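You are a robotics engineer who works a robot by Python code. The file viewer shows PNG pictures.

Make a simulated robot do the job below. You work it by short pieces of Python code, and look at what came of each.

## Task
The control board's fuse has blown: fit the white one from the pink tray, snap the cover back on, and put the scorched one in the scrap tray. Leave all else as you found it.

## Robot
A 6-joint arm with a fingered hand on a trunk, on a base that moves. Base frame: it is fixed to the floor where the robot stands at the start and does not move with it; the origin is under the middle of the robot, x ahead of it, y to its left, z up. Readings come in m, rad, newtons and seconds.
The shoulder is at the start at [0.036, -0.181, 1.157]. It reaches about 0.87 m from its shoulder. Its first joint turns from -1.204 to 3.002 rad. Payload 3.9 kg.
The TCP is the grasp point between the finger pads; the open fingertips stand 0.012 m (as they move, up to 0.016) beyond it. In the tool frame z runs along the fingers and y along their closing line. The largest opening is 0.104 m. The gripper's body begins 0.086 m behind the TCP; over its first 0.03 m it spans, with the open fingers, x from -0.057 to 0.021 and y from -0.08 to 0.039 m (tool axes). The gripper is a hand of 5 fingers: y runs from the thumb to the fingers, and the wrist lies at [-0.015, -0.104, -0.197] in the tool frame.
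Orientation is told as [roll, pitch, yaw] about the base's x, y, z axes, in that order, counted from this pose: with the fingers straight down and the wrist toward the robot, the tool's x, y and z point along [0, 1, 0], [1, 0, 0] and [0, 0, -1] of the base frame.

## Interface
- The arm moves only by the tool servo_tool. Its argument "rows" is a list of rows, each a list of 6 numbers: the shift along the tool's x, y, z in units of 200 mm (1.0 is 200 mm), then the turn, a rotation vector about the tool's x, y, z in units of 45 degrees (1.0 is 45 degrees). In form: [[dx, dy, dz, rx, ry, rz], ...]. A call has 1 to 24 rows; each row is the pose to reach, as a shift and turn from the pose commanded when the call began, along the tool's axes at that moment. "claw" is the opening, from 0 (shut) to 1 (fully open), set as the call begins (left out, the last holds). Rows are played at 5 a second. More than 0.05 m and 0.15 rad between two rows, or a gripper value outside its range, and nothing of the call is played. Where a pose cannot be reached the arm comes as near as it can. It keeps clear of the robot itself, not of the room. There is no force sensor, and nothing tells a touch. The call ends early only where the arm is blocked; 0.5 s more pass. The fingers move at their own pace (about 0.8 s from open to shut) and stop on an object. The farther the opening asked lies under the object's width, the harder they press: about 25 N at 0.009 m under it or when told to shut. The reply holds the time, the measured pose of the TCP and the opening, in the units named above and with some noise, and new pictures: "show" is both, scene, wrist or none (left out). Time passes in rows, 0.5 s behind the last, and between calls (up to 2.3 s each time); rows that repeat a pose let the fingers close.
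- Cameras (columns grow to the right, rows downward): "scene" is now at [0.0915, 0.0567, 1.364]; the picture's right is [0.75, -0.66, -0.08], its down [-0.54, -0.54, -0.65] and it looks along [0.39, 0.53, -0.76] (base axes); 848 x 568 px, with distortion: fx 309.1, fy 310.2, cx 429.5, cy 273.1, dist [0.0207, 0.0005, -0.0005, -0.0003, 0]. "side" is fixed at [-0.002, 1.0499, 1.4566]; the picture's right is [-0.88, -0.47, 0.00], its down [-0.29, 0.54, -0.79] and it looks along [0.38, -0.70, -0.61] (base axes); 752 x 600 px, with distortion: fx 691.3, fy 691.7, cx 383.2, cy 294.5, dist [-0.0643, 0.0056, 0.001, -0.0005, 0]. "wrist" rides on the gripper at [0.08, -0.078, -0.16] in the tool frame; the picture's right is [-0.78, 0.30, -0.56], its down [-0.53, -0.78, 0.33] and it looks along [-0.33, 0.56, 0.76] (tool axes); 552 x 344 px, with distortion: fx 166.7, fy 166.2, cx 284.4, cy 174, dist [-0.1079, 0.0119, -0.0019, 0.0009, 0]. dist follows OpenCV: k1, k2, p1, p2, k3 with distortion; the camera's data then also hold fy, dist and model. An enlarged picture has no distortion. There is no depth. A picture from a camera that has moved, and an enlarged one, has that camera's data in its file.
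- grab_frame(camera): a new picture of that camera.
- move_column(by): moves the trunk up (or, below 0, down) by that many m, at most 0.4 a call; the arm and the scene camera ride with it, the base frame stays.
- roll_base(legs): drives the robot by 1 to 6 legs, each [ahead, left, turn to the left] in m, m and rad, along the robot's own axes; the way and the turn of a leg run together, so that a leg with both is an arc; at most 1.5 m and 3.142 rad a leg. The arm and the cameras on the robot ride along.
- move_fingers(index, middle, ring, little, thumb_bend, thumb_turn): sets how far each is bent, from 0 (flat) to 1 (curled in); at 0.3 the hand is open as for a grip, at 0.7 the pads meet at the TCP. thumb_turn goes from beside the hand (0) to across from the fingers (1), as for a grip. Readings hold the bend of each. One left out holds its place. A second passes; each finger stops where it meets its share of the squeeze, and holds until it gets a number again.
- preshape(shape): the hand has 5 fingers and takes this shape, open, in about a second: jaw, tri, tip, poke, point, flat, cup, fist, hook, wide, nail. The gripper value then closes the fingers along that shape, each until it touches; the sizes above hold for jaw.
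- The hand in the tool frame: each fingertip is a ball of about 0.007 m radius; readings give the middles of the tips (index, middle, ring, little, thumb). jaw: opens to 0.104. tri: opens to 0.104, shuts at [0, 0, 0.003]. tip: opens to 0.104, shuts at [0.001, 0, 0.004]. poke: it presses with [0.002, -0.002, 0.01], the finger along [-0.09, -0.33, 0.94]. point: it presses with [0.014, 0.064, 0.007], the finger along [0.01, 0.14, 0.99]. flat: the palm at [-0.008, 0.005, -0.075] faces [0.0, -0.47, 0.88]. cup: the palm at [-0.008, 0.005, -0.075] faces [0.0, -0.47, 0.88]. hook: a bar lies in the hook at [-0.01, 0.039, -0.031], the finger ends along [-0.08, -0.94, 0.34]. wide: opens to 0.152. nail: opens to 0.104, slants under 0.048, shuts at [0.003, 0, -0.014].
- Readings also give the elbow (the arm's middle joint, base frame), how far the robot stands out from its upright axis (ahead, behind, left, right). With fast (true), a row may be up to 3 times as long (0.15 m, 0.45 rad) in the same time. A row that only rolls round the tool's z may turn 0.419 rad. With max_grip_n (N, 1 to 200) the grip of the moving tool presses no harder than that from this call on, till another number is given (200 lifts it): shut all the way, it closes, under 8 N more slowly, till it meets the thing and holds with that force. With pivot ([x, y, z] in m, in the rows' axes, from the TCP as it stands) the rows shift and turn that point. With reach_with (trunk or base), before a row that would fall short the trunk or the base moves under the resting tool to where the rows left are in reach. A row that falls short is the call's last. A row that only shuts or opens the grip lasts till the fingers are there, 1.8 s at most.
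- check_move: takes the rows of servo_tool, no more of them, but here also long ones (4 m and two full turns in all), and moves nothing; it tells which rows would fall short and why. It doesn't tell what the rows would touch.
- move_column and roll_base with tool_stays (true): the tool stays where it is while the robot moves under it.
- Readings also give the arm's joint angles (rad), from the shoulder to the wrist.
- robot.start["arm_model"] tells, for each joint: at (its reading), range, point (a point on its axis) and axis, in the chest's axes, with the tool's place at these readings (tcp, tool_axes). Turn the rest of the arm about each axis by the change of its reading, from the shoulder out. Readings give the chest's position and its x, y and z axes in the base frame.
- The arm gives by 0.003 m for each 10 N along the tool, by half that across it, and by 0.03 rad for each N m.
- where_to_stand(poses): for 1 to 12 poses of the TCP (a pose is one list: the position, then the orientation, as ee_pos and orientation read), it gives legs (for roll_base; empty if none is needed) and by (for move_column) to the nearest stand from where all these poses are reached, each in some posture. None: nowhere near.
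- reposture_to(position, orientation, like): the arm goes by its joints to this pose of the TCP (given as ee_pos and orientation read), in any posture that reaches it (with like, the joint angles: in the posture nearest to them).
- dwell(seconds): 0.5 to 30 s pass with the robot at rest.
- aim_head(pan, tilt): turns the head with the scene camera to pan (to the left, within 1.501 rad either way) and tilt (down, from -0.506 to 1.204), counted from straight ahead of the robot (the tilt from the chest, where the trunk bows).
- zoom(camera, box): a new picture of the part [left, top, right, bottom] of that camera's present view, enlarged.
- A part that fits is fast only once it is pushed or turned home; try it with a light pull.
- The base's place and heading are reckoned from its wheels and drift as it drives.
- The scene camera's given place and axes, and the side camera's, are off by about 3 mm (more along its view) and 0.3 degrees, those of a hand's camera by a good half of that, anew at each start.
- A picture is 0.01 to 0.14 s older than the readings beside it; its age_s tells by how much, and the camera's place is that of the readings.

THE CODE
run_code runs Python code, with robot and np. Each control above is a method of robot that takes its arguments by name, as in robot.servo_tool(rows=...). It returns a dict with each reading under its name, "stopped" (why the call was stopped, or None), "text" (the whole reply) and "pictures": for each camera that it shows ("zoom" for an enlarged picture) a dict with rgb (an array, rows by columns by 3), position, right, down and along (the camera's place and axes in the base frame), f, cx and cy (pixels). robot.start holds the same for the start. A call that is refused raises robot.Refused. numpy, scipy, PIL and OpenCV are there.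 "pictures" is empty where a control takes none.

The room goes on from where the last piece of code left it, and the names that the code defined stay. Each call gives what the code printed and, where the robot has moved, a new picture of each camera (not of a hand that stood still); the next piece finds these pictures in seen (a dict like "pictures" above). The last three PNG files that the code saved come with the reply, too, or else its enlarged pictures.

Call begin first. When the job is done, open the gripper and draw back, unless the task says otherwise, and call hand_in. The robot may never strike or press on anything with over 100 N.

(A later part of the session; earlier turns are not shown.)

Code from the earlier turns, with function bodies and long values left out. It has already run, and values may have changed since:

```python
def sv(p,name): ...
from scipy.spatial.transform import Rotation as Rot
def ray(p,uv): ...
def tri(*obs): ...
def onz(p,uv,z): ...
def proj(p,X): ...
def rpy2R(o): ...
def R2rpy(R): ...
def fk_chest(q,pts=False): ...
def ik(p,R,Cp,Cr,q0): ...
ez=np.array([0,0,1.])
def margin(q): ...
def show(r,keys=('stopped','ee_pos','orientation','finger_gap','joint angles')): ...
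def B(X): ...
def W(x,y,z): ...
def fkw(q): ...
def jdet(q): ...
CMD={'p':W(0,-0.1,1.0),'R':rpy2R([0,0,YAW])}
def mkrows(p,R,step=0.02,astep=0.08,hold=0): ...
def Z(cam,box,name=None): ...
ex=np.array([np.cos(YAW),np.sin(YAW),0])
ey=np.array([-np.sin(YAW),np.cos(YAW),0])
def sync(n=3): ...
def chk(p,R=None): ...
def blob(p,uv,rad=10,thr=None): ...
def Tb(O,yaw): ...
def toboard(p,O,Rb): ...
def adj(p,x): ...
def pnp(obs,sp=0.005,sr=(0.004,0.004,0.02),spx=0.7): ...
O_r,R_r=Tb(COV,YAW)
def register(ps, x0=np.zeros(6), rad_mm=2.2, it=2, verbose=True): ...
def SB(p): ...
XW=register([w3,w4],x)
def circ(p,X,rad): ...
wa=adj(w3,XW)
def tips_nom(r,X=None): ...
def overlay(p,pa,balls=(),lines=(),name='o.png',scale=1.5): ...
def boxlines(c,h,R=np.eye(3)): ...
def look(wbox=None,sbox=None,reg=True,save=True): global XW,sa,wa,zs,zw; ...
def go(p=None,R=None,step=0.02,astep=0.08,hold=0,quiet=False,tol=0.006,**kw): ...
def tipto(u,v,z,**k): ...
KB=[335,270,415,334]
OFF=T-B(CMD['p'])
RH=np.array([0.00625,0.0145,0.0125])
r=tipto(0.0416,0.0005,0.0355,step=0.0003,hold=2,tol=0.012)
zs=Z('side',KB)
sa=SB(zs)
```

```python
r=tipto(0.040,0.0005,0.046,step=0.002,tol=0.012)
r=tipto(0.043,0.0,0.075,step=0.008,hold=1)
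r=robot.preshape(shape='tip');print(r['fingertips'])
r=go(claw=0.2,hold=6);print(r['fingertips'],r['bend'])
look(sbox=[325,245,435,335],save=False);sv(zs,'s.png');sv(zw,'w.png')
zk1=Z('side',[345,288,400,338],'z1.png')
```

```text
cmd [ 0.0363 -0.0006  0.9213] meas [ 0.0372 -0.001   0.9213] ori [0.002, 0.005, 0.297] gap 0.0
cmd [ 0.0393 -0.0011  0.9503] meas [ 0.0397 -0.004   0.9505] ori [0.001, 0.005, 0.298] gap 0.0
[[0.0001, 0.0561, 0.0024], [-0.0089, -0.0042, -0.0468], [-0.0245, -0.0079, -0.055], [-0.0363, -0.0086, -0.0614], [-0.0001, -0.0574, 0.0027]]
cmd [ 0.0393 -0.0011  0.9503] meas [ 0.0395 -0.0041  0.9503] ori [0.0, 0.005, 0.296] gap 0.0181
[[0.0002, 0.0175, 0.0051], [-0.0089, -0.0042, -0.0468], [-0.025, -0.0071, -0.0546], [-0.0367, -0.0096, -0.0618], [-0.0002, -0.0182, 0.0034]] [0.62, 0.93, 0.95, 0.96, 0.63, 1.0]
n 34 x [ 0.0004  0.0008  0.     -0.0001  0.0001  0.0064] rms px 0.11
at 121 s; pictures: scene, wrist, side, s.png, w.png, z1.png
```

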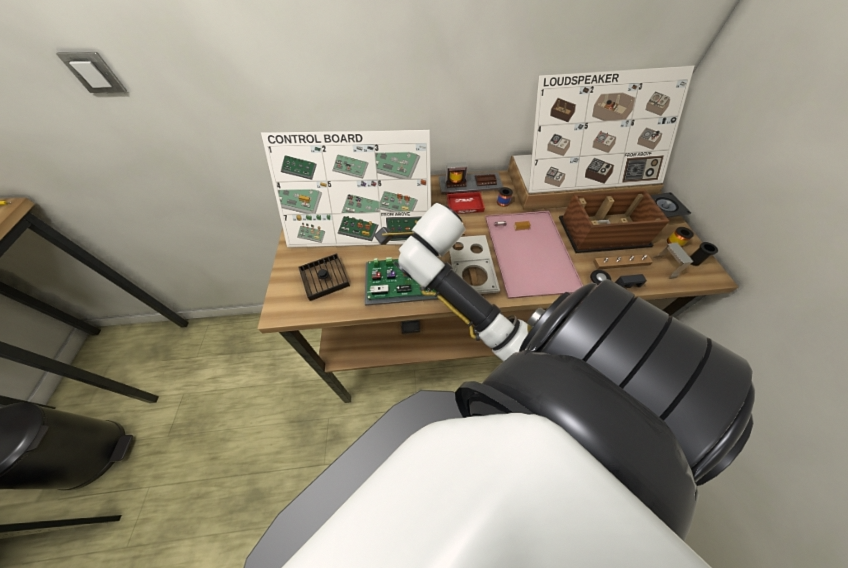

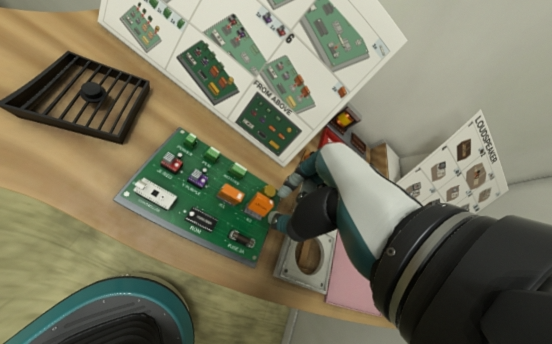

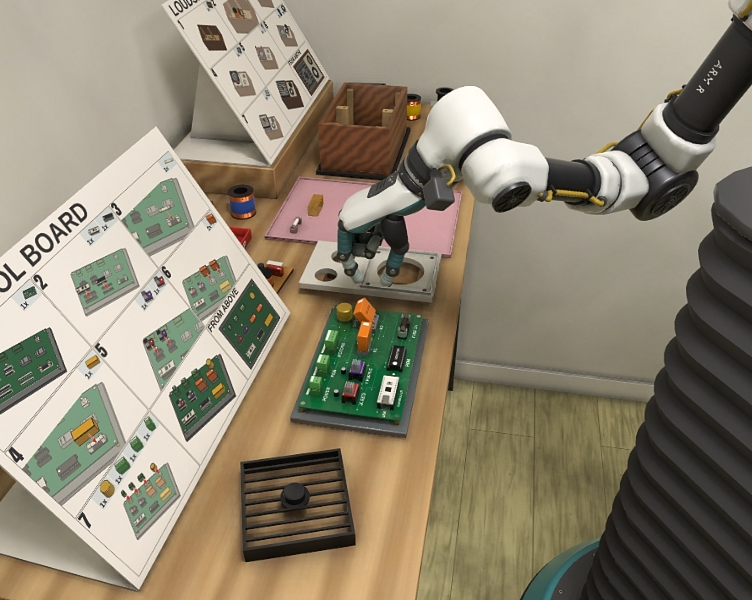

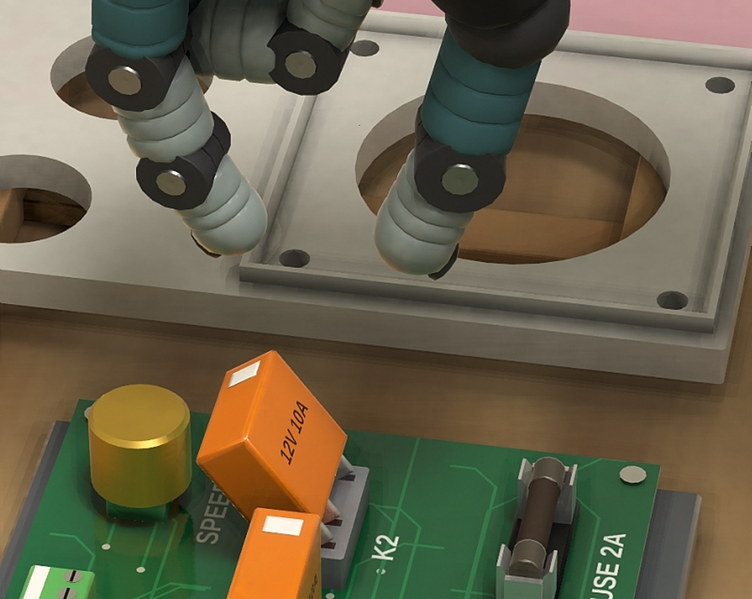

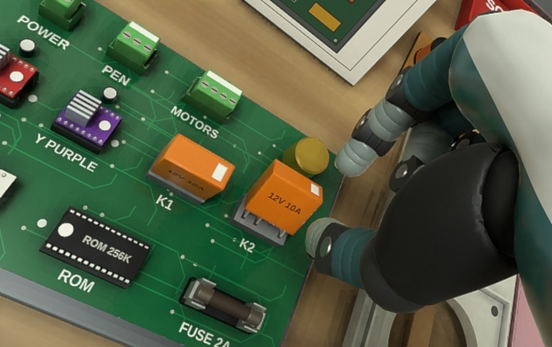

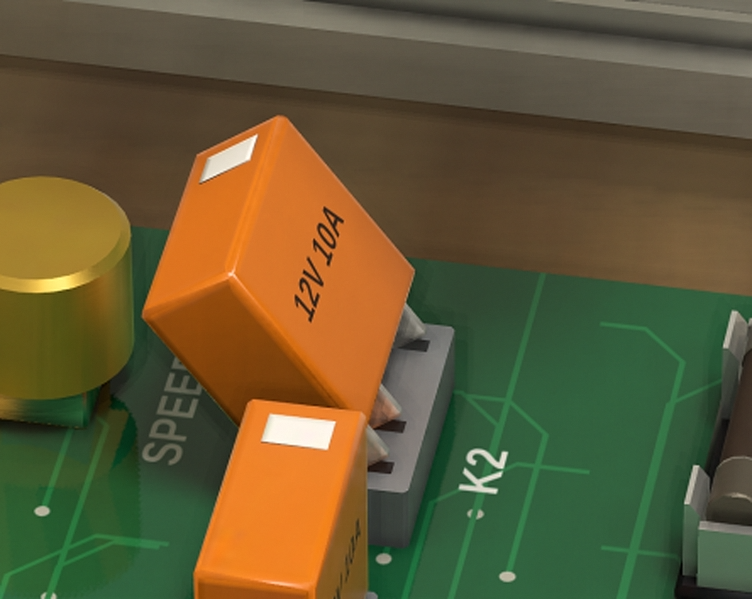

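```python
zk2=Z('wrist',[235,180,290,230],'z2.png');kw=adj(toboard(zk2,O_r,R_r),XW);ka=SB(zk1)
Ti,e=tri((wa,(351,161)),(sa,(233,220)));print('index',Ti,e)
Tt,e=tri((wa,(321,238)),(sa,(413,238)));print('thumb',Tt,e)
print(tips_nom(r,XW)[[0,4]],B(CMD['p']))
def onv(p,uv,v):
    o,d=ray(p,uv);return o+d*(v-o[1])/d[1]
for n,uv,v in (('tf-',(283,115),-0.0143),('tb-',(196,155),-0.0143),('tb+',(143,316),0.0143),('tf+',(233,273),0.0143),('bf-',(415,270),-0.0143),('blade corner',(426,330),-0.0105),('slot front',(429,346),-0.0105)):
    print(n,onv(ka,uv,v))
```

```text
index [ 0.0591 -0.0023  0.074 ] [0. 0.]
thumb [ 0.0243 -0.0012  0.0749] [0.0003 0.0003]
[[ 0.0575 -0.0028  0.0751]
 [ 0.0218 -0.0033  0.077 ]] [ 0.0393 -0.0011  0.9503]
tf- [ 0.0543 -0.0143  0.0345]
tb- [ 0.064  -0.0143  0.0277]
tb+ [0.0638 0.0143 0.0281]
tf+ [0.0539 0.0143 0.0354]
bf- [ 0.0399 -0.0143  0.015 ]
blade corner [ 0.038  -0.0105  0.0099]
slot front [ 0.0376 -0.0105  0.0077]
at 121 s; pictures: z2.png
```

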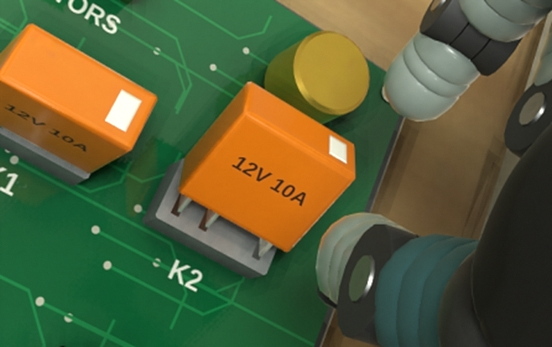

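```python
OFF=Ti-B(CMD['p']);OFF[1]=0.0
r=tipto(0.0708,0.001,0.046,step=0.008)
r=tipto(0.0708,0.001,0.0338,step=0.002,hold=2);print(r['fingertips'][0])
look(sbox=KB,save=False);overlay(zs,sa,[(B(CMD['p'])+OFF,0.0066)],[],'o1.png',1.0)
print(tri((wa,(351,161)),(sa,proj(sa,B(CMD['p'])+OFF))))
```

```text
cmd [0.0509 0.001  0.9223] meas [ 0.0516 -0.0004  0.9206] ori [0.0, 0.005, 0.296] gap 0.0181
cmd [0.0509 0.001  0.9101] meas [ 0.0512 -0.002   0.9102] ori [0.0, 0.005, 0.296] gap 0.0181
[0.0002, 0.0175, 0.0051]
n 32 x [-0.0002  0.0021  0.0008 -0.0009 -0.0002  0.0068] rms px 0.2
(array([ 0.0714, -0.0009,  0.0324]), array([0.0002, 0.0002]))
at 124 s; pictures: scene, wrist, side, o1.png
```

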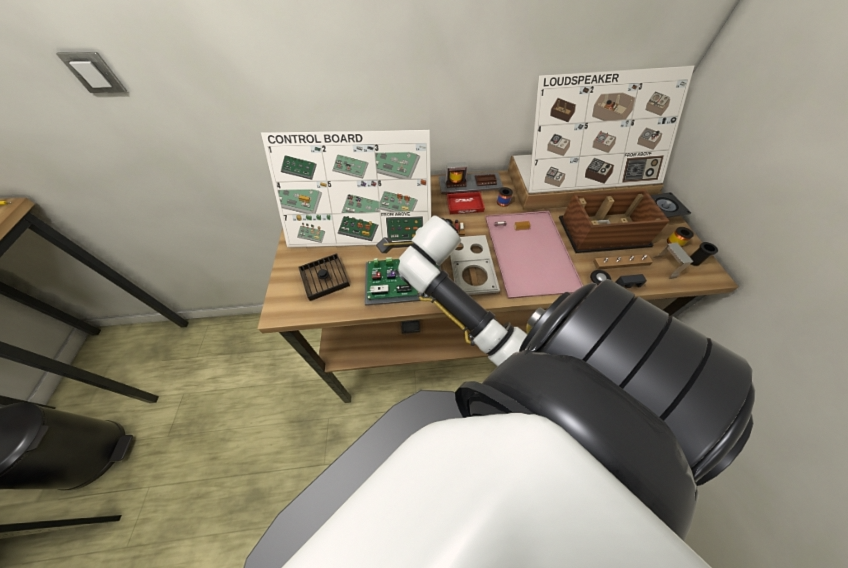

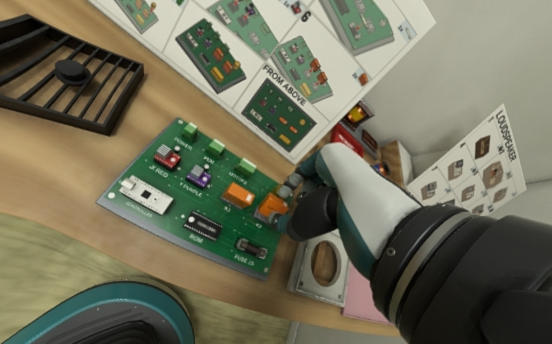

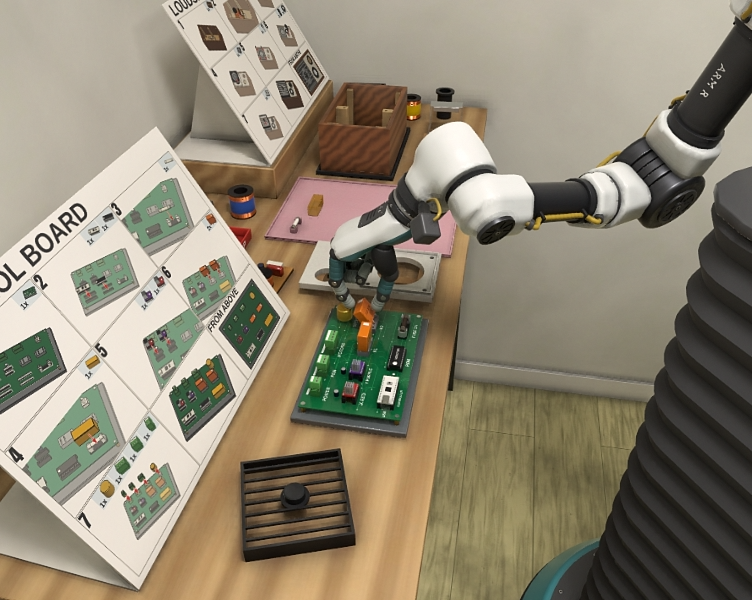

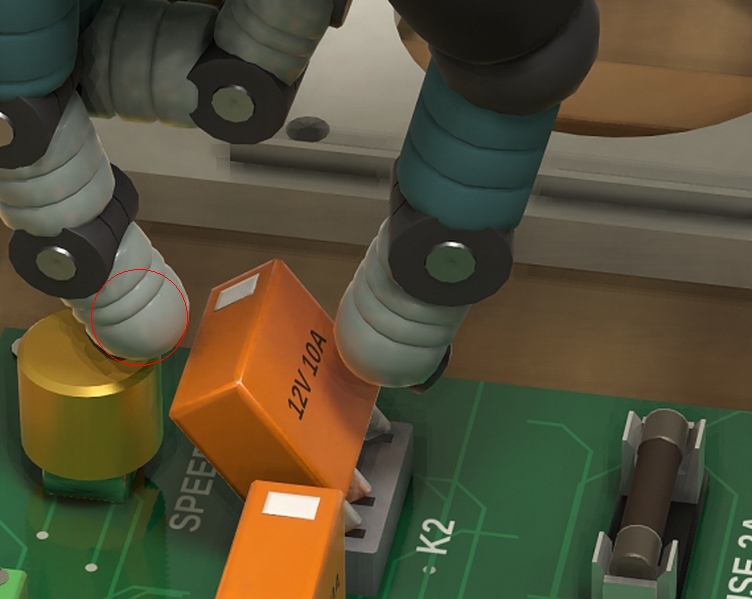

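```python
r=tipto(0.064,0.0025,0.0338,step=0.0006,hold=2);print(r['fingertips'][0])
zs=Z('side',[345,288,400,338],'z1.png')
```

```text
cmd [0.0441 0.0025 0.9101] meas [0.0436 0.0016 0.9118] ori [0.0, 0.003, 0.296] gap 0.0212
[-0.0003, 0.0186, 0.0039]
at 128 s; pictures: scene, wrist, side, z1.png
```

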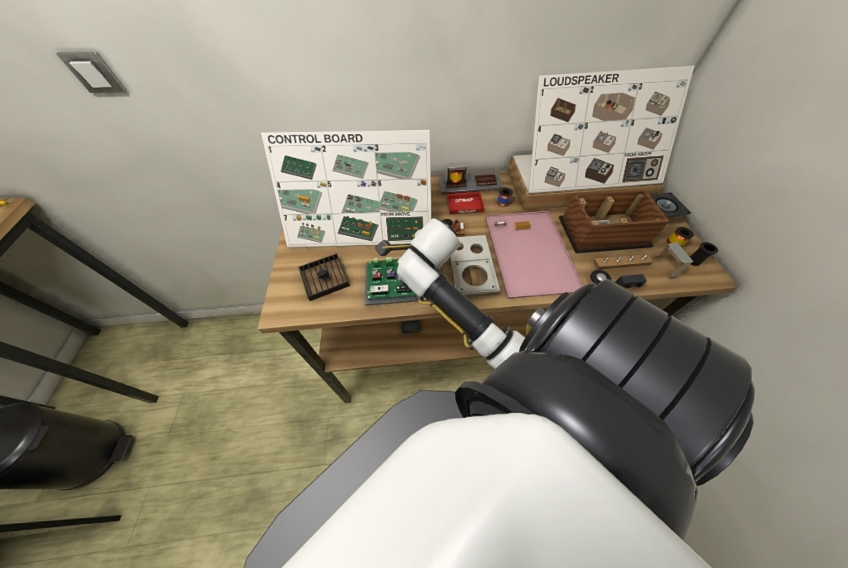

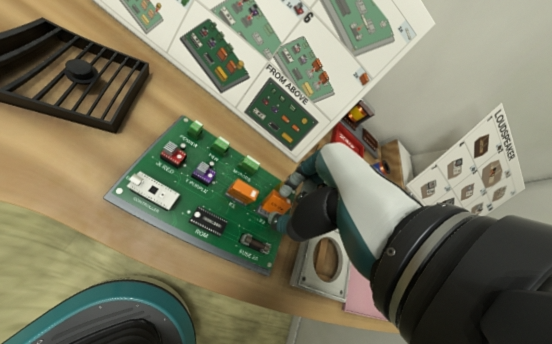

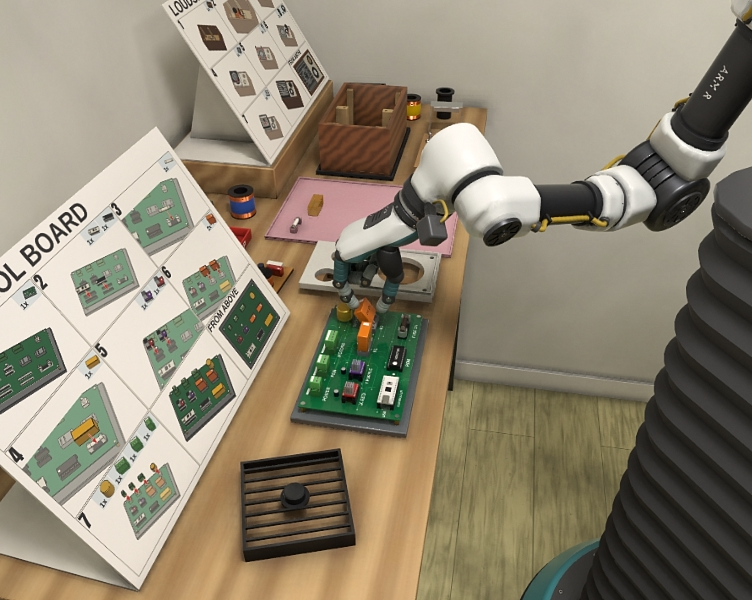

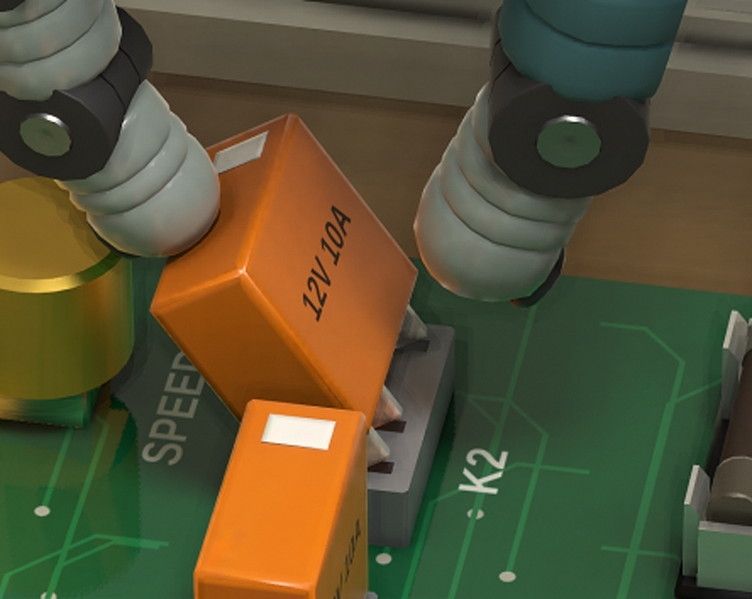

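```python
look(sbox=KB,save=False)
c=proj(adj(toboard(seen['wrist'],O_r,R_r),XW),[0.041,0,0.009]);print(c)
zk2=Z('wrist',[c[0]-20,c[1]-15,c[0]+20,c[1]+15],'z2.png')
zk1=Z('side',[362,305,386,332],'z1.png')
```

```text
n 34 x [-0.0002 -0.0001  0.0006 -0.0012  0.0005  0.0072] rms px 0.12
[268.6041 212.9442]
at 128 s; pictures: z2.png, z1.png
```

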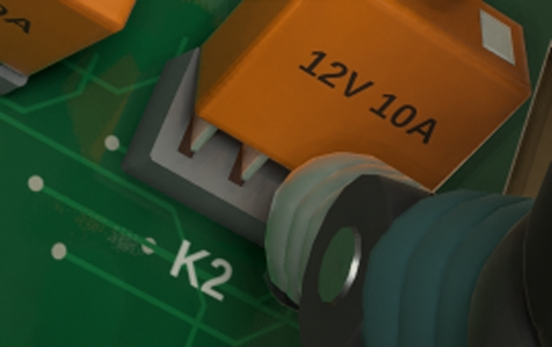

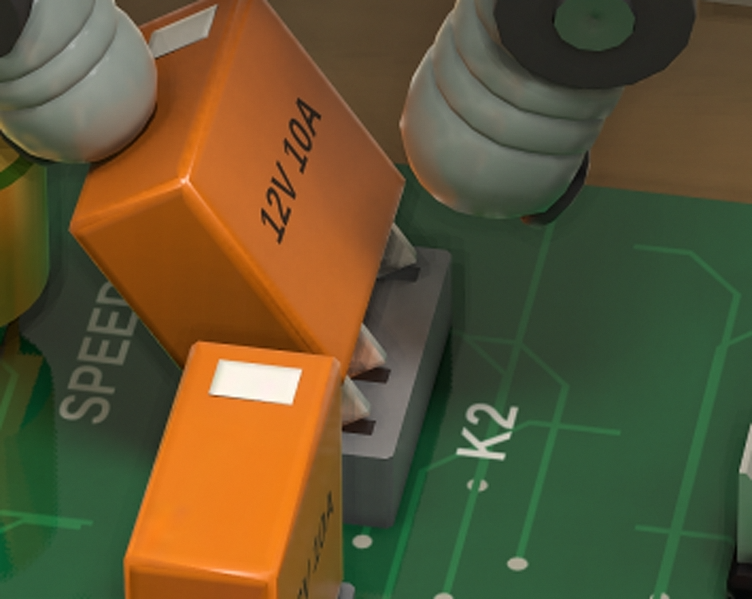

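```python
kw=adj(toboard(zk2,O_r,R_r),XW);ka=SB(zk1)
for n,a_,b_ in (('blade+',(369,412),(196,149)),('slot+',(374,427),(186,156)),('blade m',(385,360),(246,177)),('slot m',(389,375),(236,183)),('sock corner',(391,458),(149,154)),('bf-',(406,179),(433,192)),('tf-',(252,-8),(531,95))):
    print(n,*tri((ka,a_),(kw,b_)))
for n,uv,v in (('tb+',(70,227),0.0143),('tf+',(186,181),0.0143),('bf-',(406,179),-0.0143)): print(n,onv(ka,uv,v))
print('bf+ wrist',onv(kw,(196,117),0.0143))
overlay(zs,sa,[],[],'o1.png',1.0);sv(zw,'w.png')
```

```text
blade+ [0.0384 0.0098 0.0089] [0.0002 0.0002]
slot+ [0.0379 0.01   0.0074] [0.0001 0.0001]
blade m [0.0383 0.003  0.0091] [0.0002 0.0002]
slot m [0.0379 0.0032 0.0076] [0.0001 0.0001]
sock corner [0.0357 0.0144 0.008 ] [0.0002 0.0002]
bf- [ 0.0421 -0.0151  0.0165] [0.003 0.003]
tf- [ 0.0533 -0.0149  0.0338] [0.0004 0.0004]
tb+ [0.0629 0.0143 0.0293]
tf+ [0.0528 0.0143 0.0357]
bf- [ 0.0395 -0.0143  0.0151]
bf+ wrist [0.0388 0.0143 0.0171]
at 128 s; pictures: o1.png, w.png
```

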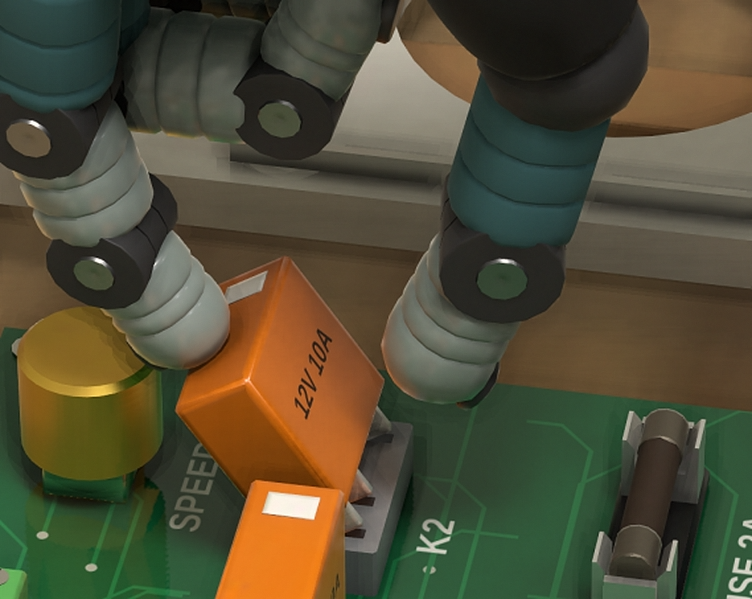

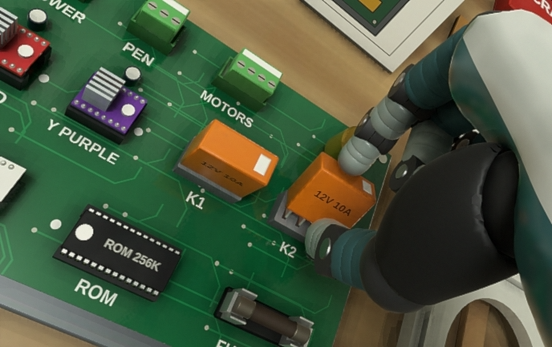

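```python
r=tipto(0.065,0.003,0.040,step=0.0015,hold=1)
zs=Z('side',[345,288,400,338],'z0.png')
r=tipto(0.072,0.0045,0.039,step=0.002)
r=tipto(0.072,0.0045,0.0318,step=0.0015,hold=2)
zs=Z('side',[335,288,390,338]);overlay(zs,SB(zs),[(B(CMD['p'])+OFF,0.0066)],[],'z1.png',1.0)
r=tipto(0.0655,0.0045,0.0318,step=0.0006,hold=2);print(r['fingertips'][0])
zs=Z('side',[345,288,400,338],'z2.png')
```

```text
cmd [0.0451 0.003  0.9163] meas [0.045  0.002  0.9178] ori [0.002, 0.005, 0.297] gap 0.0179
cmd [0.0521 0.0045 0.9153] meas [0.0533 0.0033 0.9152] ori [0.003, 0.005, 0.295] gap 0.0179
cmd [0.0521 0.0045 0.9081] meas [0.0534 0.0029 0.9078] ori [0.003, 0.005, 0.295] gap 0.0179
cmd [0.0456 0.0045 0.9081] meas [0.0464 0.0034 0.9079] ori [0.003, 0.005, 0.297] gap 0.0196
[0.0004, 0.0185, 0.004]
at 134 s; pictures: scene, wrist, side, z0.png, z1.png, z2.png
```

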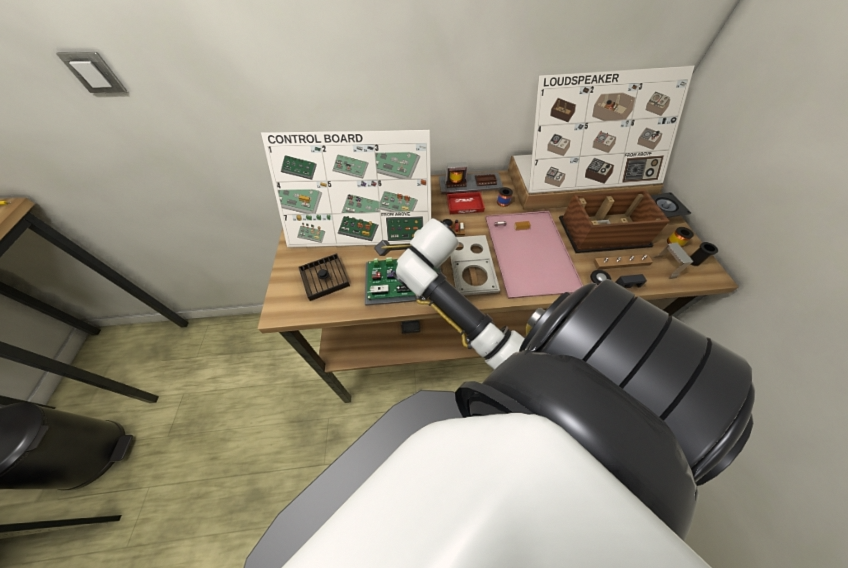

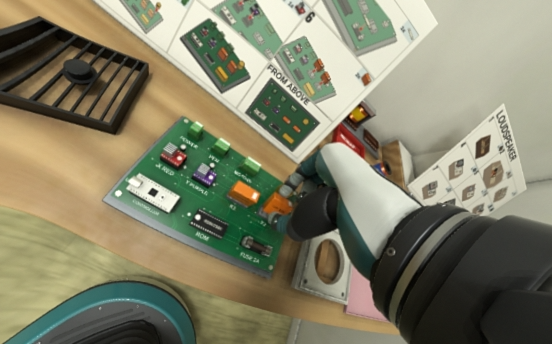

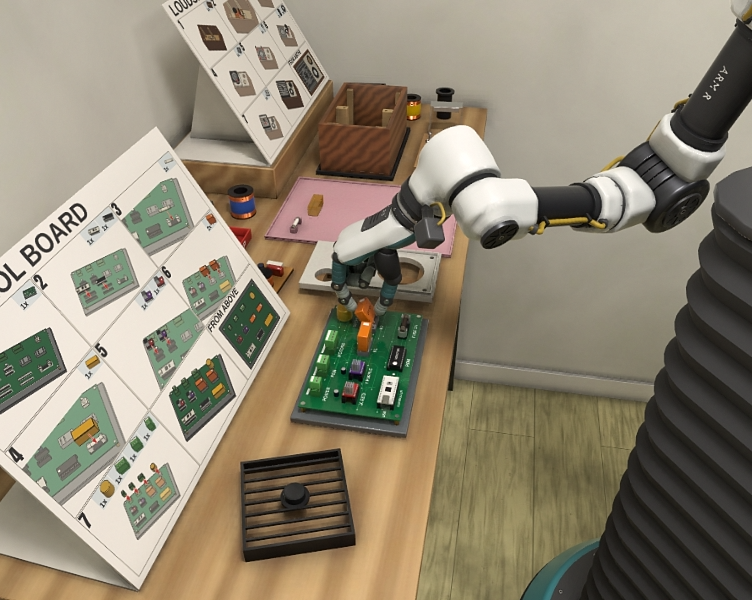

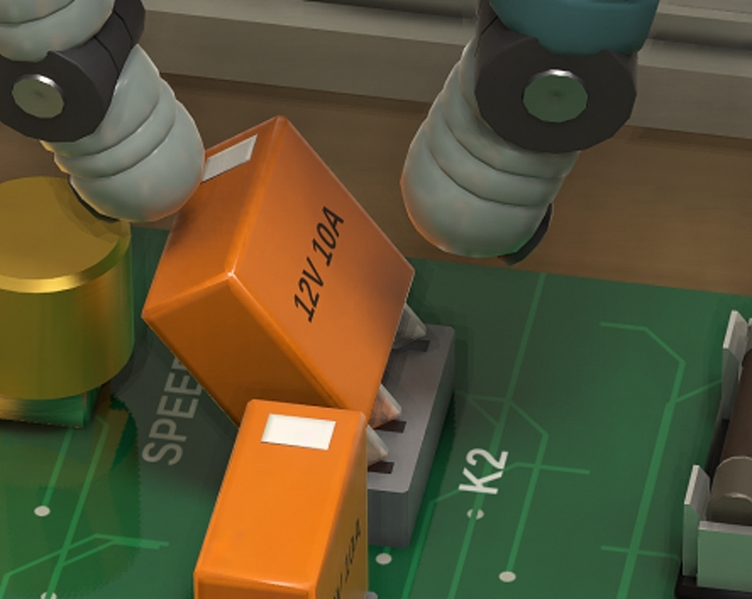

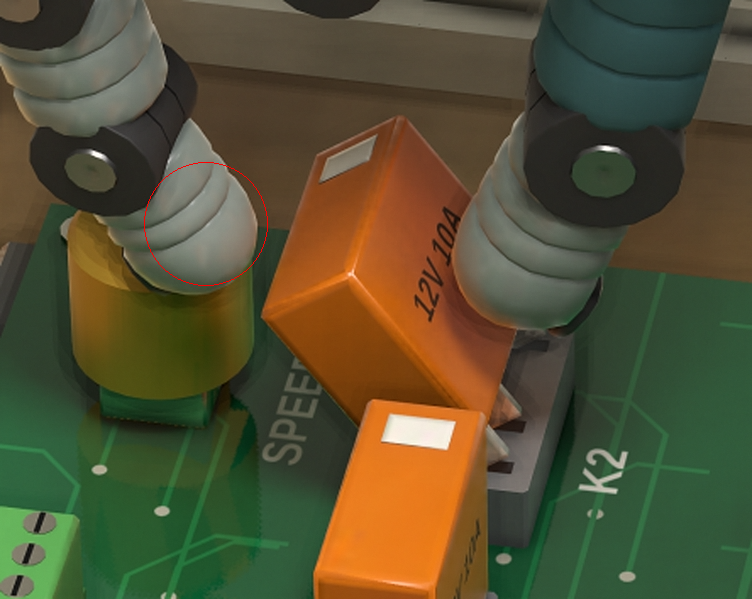

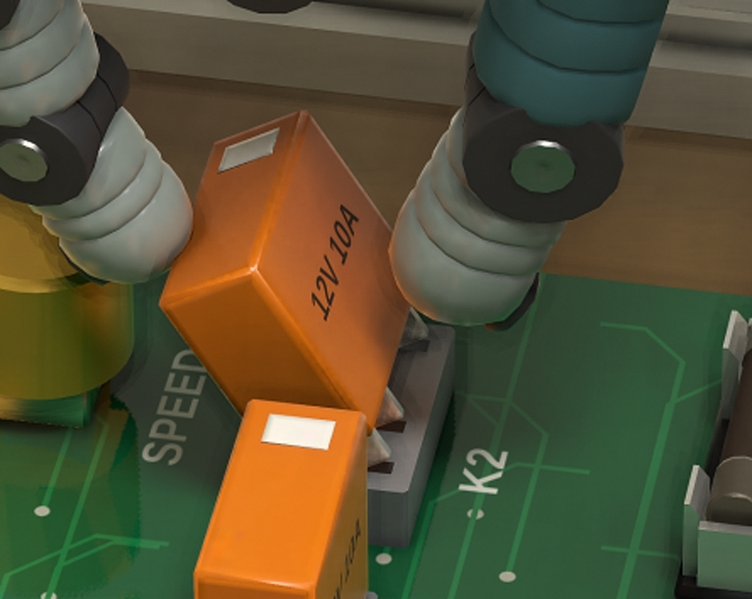

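```python
r=tipto(0.0615,0.0040,0.0305,step=0.0005,hold=2);print(r['fingertips'][0])
zk1=Z('side',[345,288,400,338],'z1.png')
look(sbox=KB,save=False)
c=proj(adj(toboard(seen['wrist'],O_r,R_r),XW),[0.043,0.003,0.016])
zk2=Z('wrist',[c[0]-24,c[1]-20,c[0]+26,c[1]+16],'z2.png')
```

```text
cmd [0.0416 0.004  0.9068] meas [0.041  0.0023 0.9075] ori [0.002, 0.004, 0.295] gap 0.0202
[0.0, 0.017, 0.0039]
n 36 x [ 0.0013  0.0007 -0.0005  0.0011  0.0007  0.0058] rms px 0.2
at 137 s; pictures: scene, wrist, side, z1.png, z2.png
```

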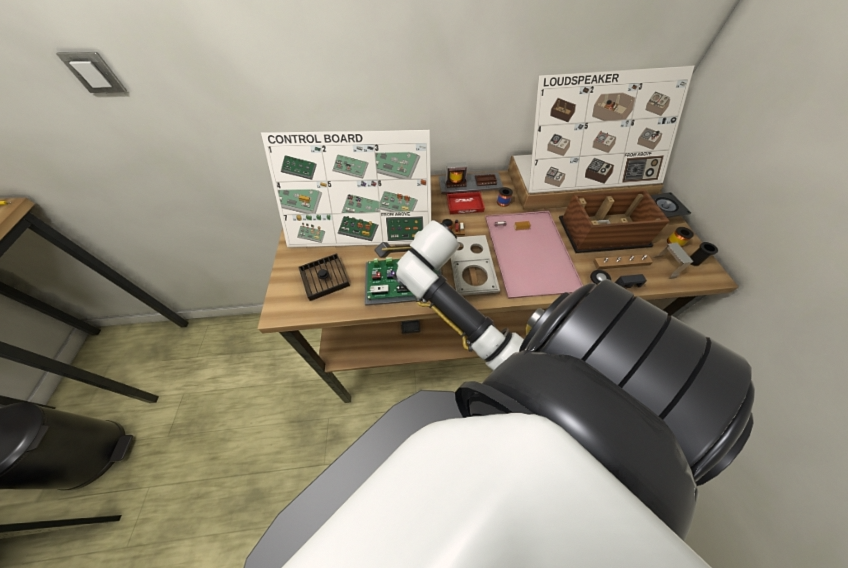

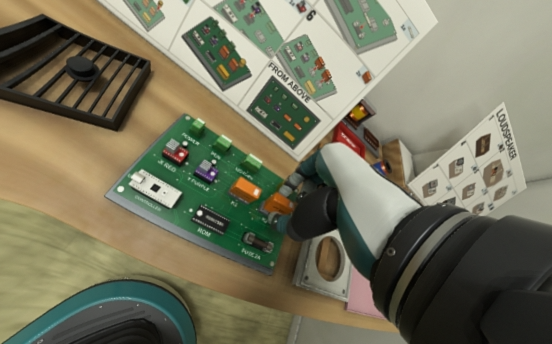

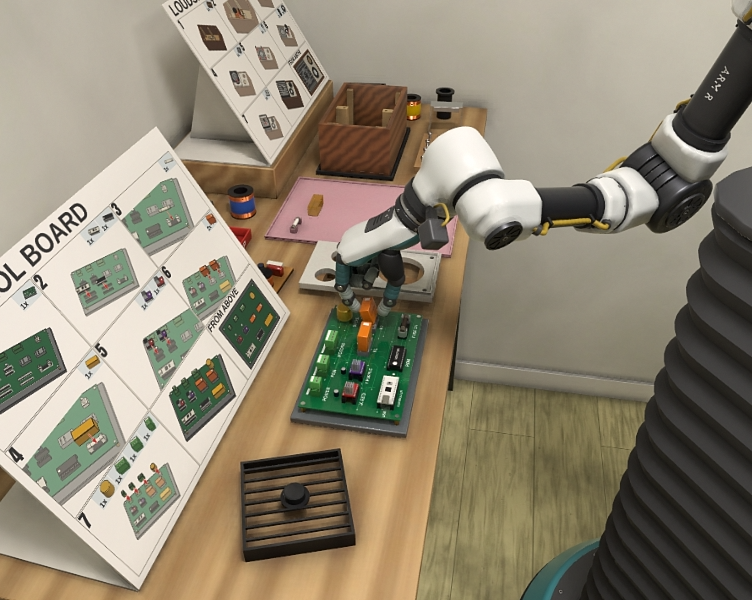

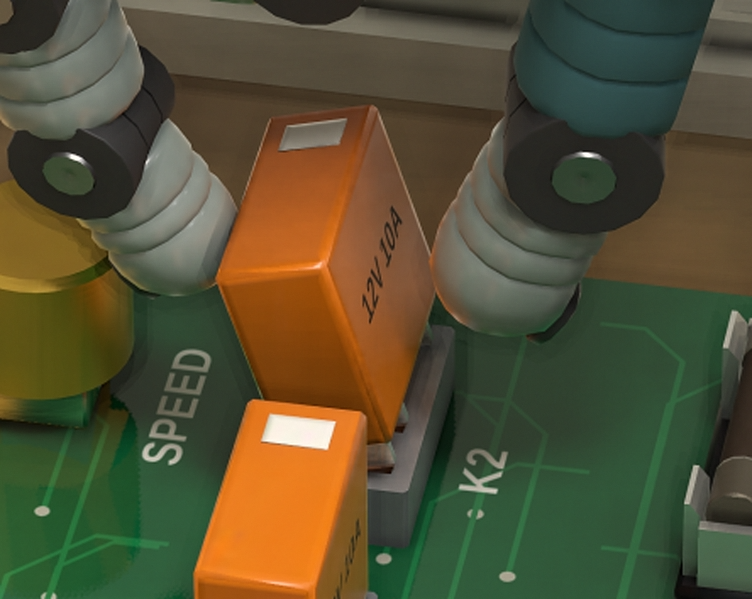

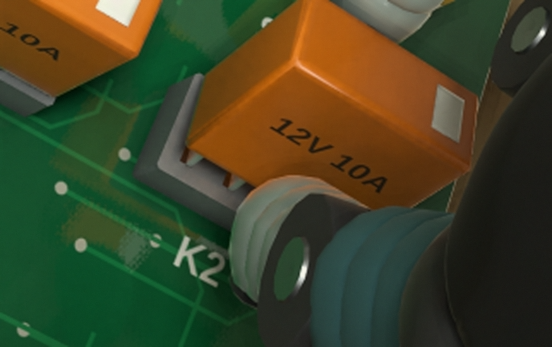

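```python
def relay_pose(ka,tfp,tbp,tfm,bfm=None):
    a=onv(ka,tfp,0.0143);b=onv(ka,tbp,0.0143);c=onv(ka,tfm,-0.0143);print('tf+',a,'tb+',b,'tf-',c)
    if bfm is not None:
        d=onv(ka,bfm,-0.0143);th=np.arctan2(c[0]-d[0],c[2]-d[2]);print('bf-',d,'tilt',np.degrees(th),'bottom centre',d+0.00625*np.array([np.cos(th),0,-np.sin(th)]))
ka=SB(zk1);relay_pose(ka,(325,264),(218,277),(373,105),(437,280));print('bf+',onv(ka,(388,445),0.0143),'blade',onv(ka,(393,464),0.010))
r=tipto(0.0645,0.003,0.0302,step=0.003,hold=6,claw=0.0,max_grip_n=5);print(r['fingertips'],r['bend'])
zk1=Z('side',[345,288,400,338],'z1.png')
```

```text
tf+ [0.044  0.0143 0.038 ] tb+ [0.0555 0.0143 0.0346] tf- [ 0.0443 -0.0143  0.0373]
bf- [ 0.0374 -0.0143  0.014 ] tilt 16.49236932159381 bottom centre [ 0.0434 -0.0143  0.0122]
bf+ [0.0374 0.0143 0.0141] blade [0.0378 0.01   0.0078]
cmd [0.0446 0.003  0.9065] meas [0.0438 0.003  0.9063] ori [0.002, 0.004, 0.295] gap 0.0112
[[0.0013, 0.0122, 0.0035], [-0.0092, -0.0024, -0.0551], [-0.0255, -0.007, -0.0616], [-0.0363, -0.007, -0.068], [0.0005, -0.0126, 0.0027]] [0.66, 0.98, 1.0, 1.0, 0.66, 1.0]
at 138 s; pictures: scene, wrist, side, z1.png
```

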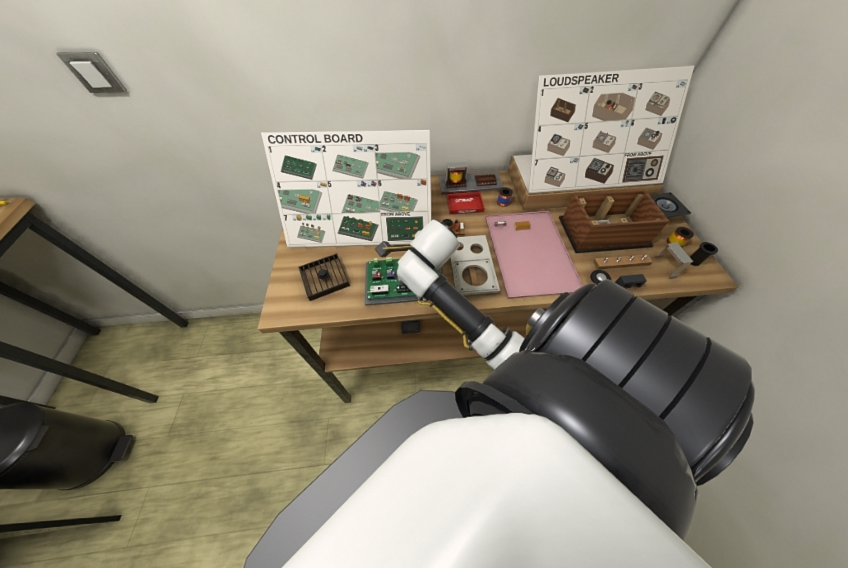

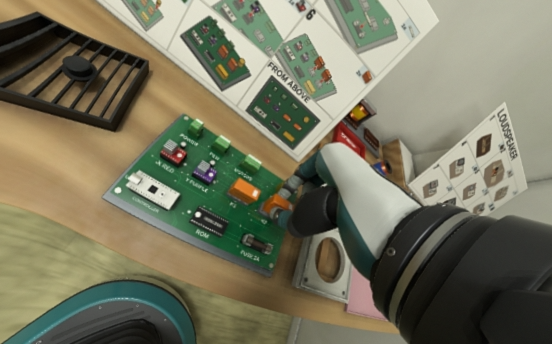

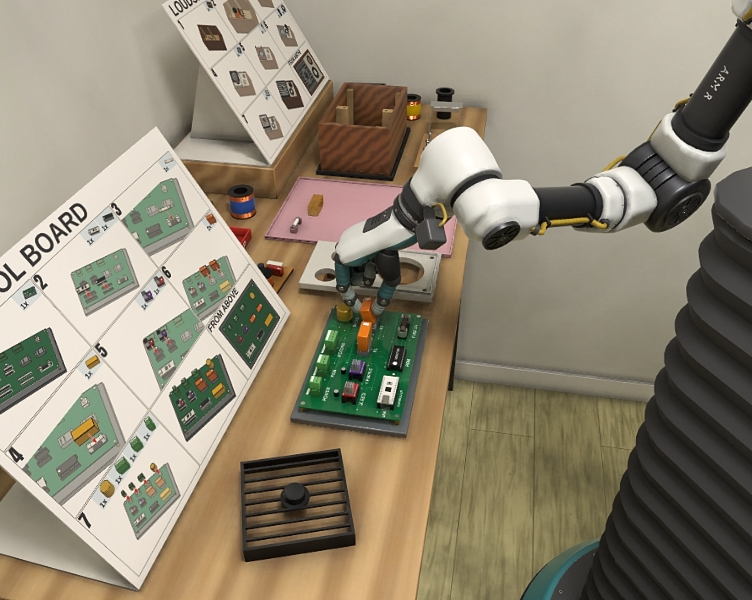

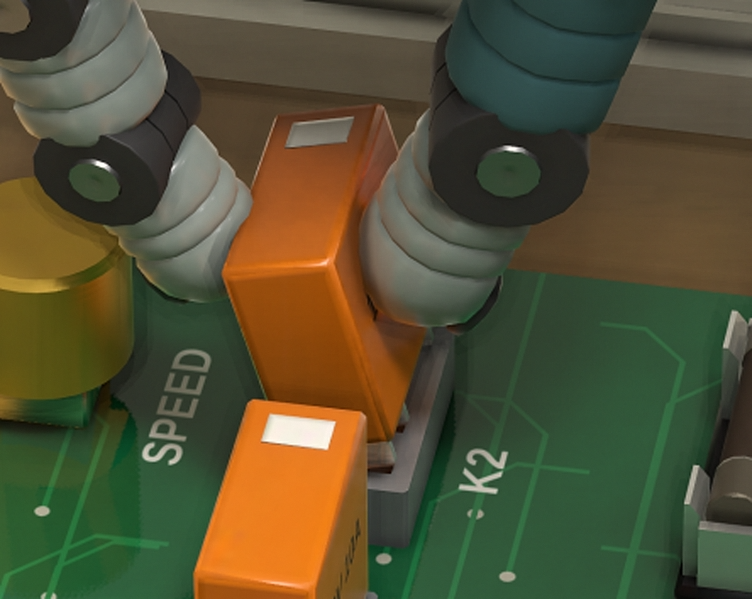

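```python
def nom(u,v,z): return W(u-0.0022,v,z+0.8715)
def rotmove(ang_deg,piv,shift=(0,0,0),axis=None,**k):
    axis=ey if axis is None else axis
    Rr=Rot.from_rotvec(axis*np.radians(ang_deg)).as_matrix();P=nom(*piv)
    p=P+Rr@(CMD['p']-P)+ex*shift[0]+ey*shift[1]+ez*shift[2]
    return go(p,Rr@CMD['R'],**k)
# positive turn about +v carries the top toward +u
r=go(CMD['p']+ex*0.0012,step=0.0006,hold=1)
r=rotmove(-8,(0.043,0.003,0.007),(0,0,-0.0015),step=0.0006,astep=0.015,hold=2);print(r['fingertips'][0],r['fingertips'][4],r['joint angles'])
zk1=Z('side',[345,288,400,338],'z1.png')
```

```text
cmd [0.0458 0.003  0.9065] meas [0.0466 0.0022 0.9064] ori [0.002, 0.004, 0.295] gap 0.0112
cmd [0.0419 0.003  0.9054] meas [0.0411 0.0028 0.9075] ori [0.005, -0.135, 0.296] gap 0.0113
[0.0013, 0.0122, 0.0035] [0.0005, -0.0126, 0.0027] [-0.147, 0.272, 0.0, 1.943, -0.265, -1.206, 0.799]
at 141 s; pictures: scene, wrist, side, z1.png
```

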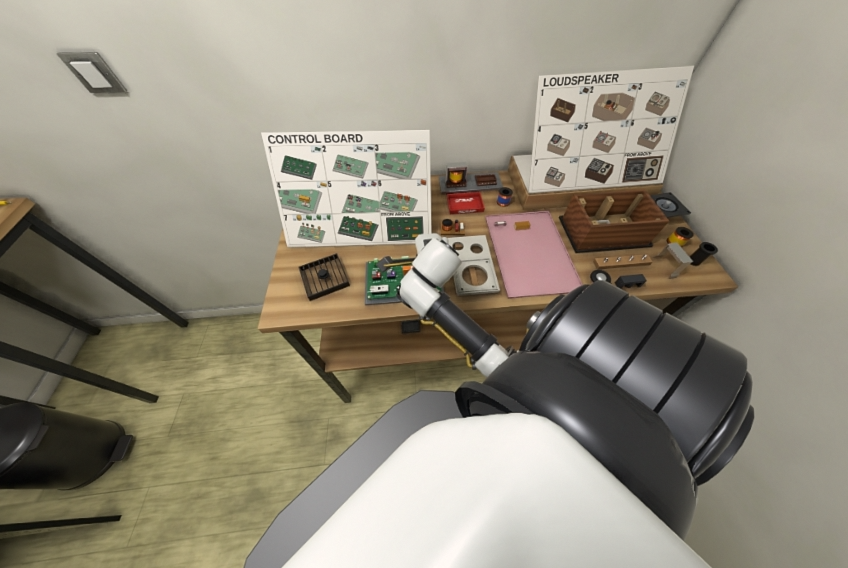

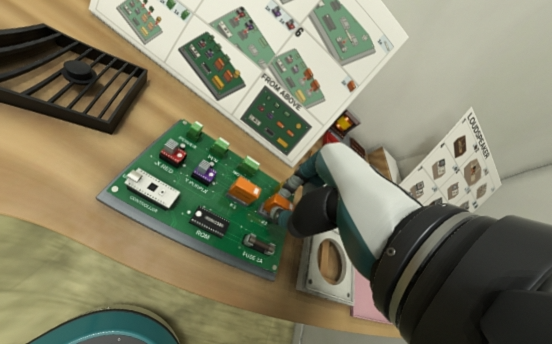

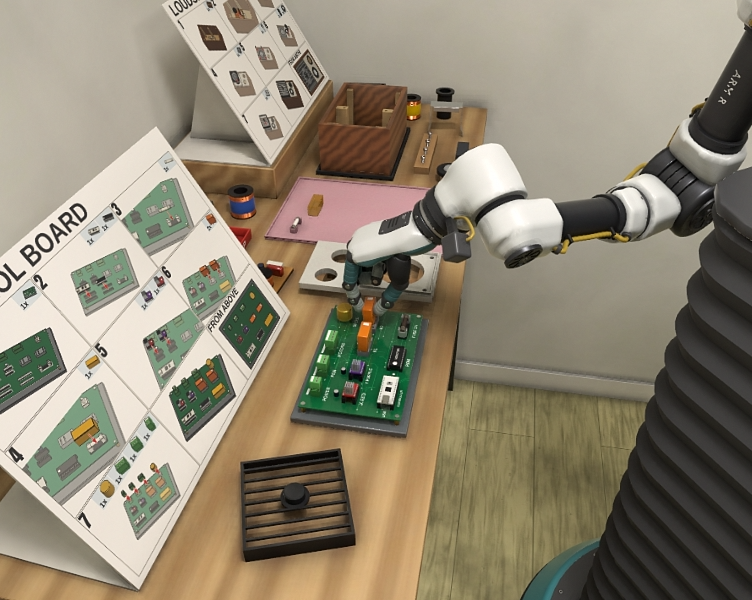

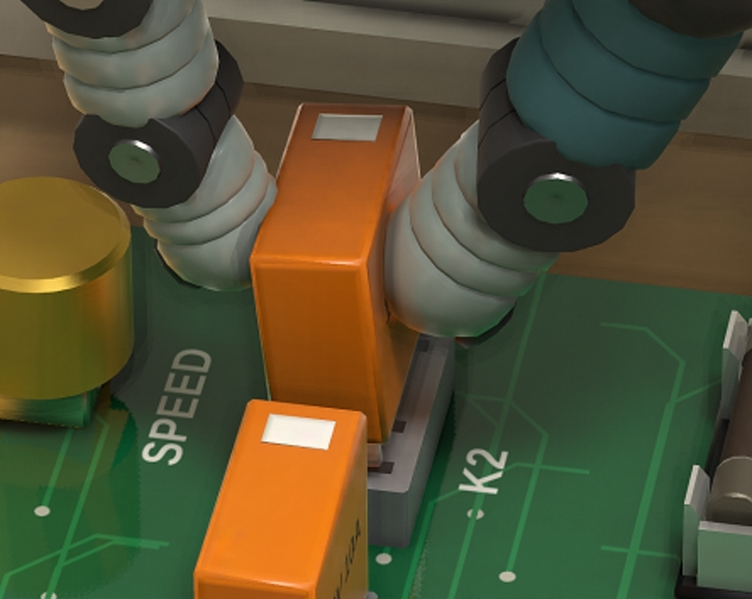

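```python
ka=SB(zk1);relay_pose(ka,(365,262),(251,259),(409,105));print('bf+',onv(ka,(385,445),0.0143))
look(sbox=KB,save=False)
c=proj(adj(toboard(seen['wrist'],O_r,R_r),XW),[0.041,0.006,0.012]);print(c)
zk2=Z('wrist',[c[0]-18,c[1]-16,c[0]+22,c[1]+10],'z2.png')
zk1=Z('side',[362,308,386,332],'z1.png')
```

```text
tf+ [0.0397 0.0143 0.0389] tb+ [0.0519 0.0143 0.0375] tf- [ 0.0404 -0.0143  0.0378]
bf+ [0.0378 0.0143 0.0141]
n 34 x [ 0.      0.001   0.0002 -0.0005  0.0004  0.0046] rms px 0.17
[267.8549 210.3441]
at 141 s; pictures: z2.png, z1.png
```

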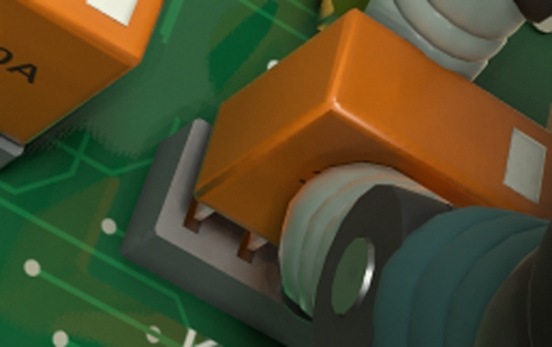

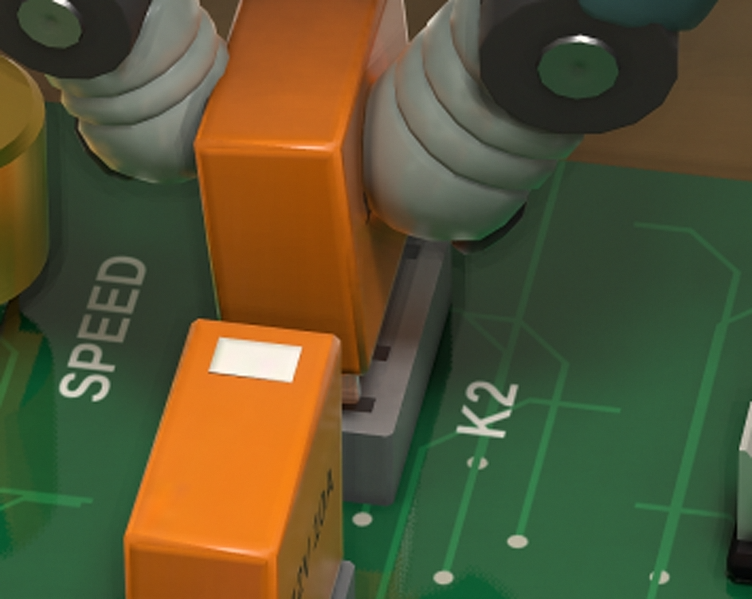

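```python
kw=adj(toboard(zk2,O_r,R_r),XW);ka=SB(zk1)
for n,a_,b_ in (('blade+',(357,400),(200,219)),('slot+',(374,404),(190,230)),('sock corner',(391,435),(154,231)),('bf+',(361,374),(194,199)),('tf+',(335,147),(335,101)),('tb+',(195,143),(353,8))):
    print(n,*tri((ka,a_),(kw,b_)))
```

```text
blade+ [0.0395 0.0096 0.0074] [0.0002 0.0002]
slot+ [0.0378 0.0103 0.0077] [0. 0.]
sock corner [0.0356 0.0141 0.0078] [0.0001 0.0001]
bf+ [0.0382 0.0132 0.0133] [0.0001 0.0001]
tf+ [0.0405 0.0131 0.0381] [0.0003 0.0003]
tb+ [0.0522 0.0135 0.0368] [0. 0.]
at 141 s; pictures: none, as the robot has not moved
```

```python
r=rotmove(-5,(0.044,0.003,0.0075),(-0.0007,0.0007,-0.0015),step=0.0005,astep=0.012,hold=2);print(r['fingertips'][0],r['fingertips'][4],r['joint angles'])
def relook():
    global zk1,zk2,kw,ka
    look(sbox=KB,save=False)
    c=proj(adj(toboard(robot.grab_frame(camera='wrist')['pictures']['wrist'],O_r,R_r),XW),[0.041,0.006,0.012])
    zk2=Z('wrist',[c[0]-18,c[1]-16,c[0]+22,c[1]+10]);zk1=Z('side',[352,296,392,332])
    kw=adj(toboard(zk2,O_r,R_r),XW);ka=SB(zk1)
    overlay(zk1,ka,[],boxlines([0.043,0,0.0205],RH),'z1.png',1.0);overlay(zk2,kw,[],boxlines([0.043,0,0.0205],RH),'z2.png',1.3)
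relook()
```

```text
cmd [0.0389 0.0037 0.9038] meas [0.0388 0.002  0.9056] ori [0.001, -0.22, 0.3] gap 0.0114
[0.0013, 0.0122, 0.0035] [0.0015, -0.0127, 0.0025] [-0.192, 0.236, 0.0, 1.941, -0.377, -1.105, 0.834]
n 34 x [ 0.0001 -0.0006 -0.0005 -0.0012 -0.0005  0.0059] rms px 0.19
at 144 s; pictures: scene, wrist, side, z1.png, z2.png
```

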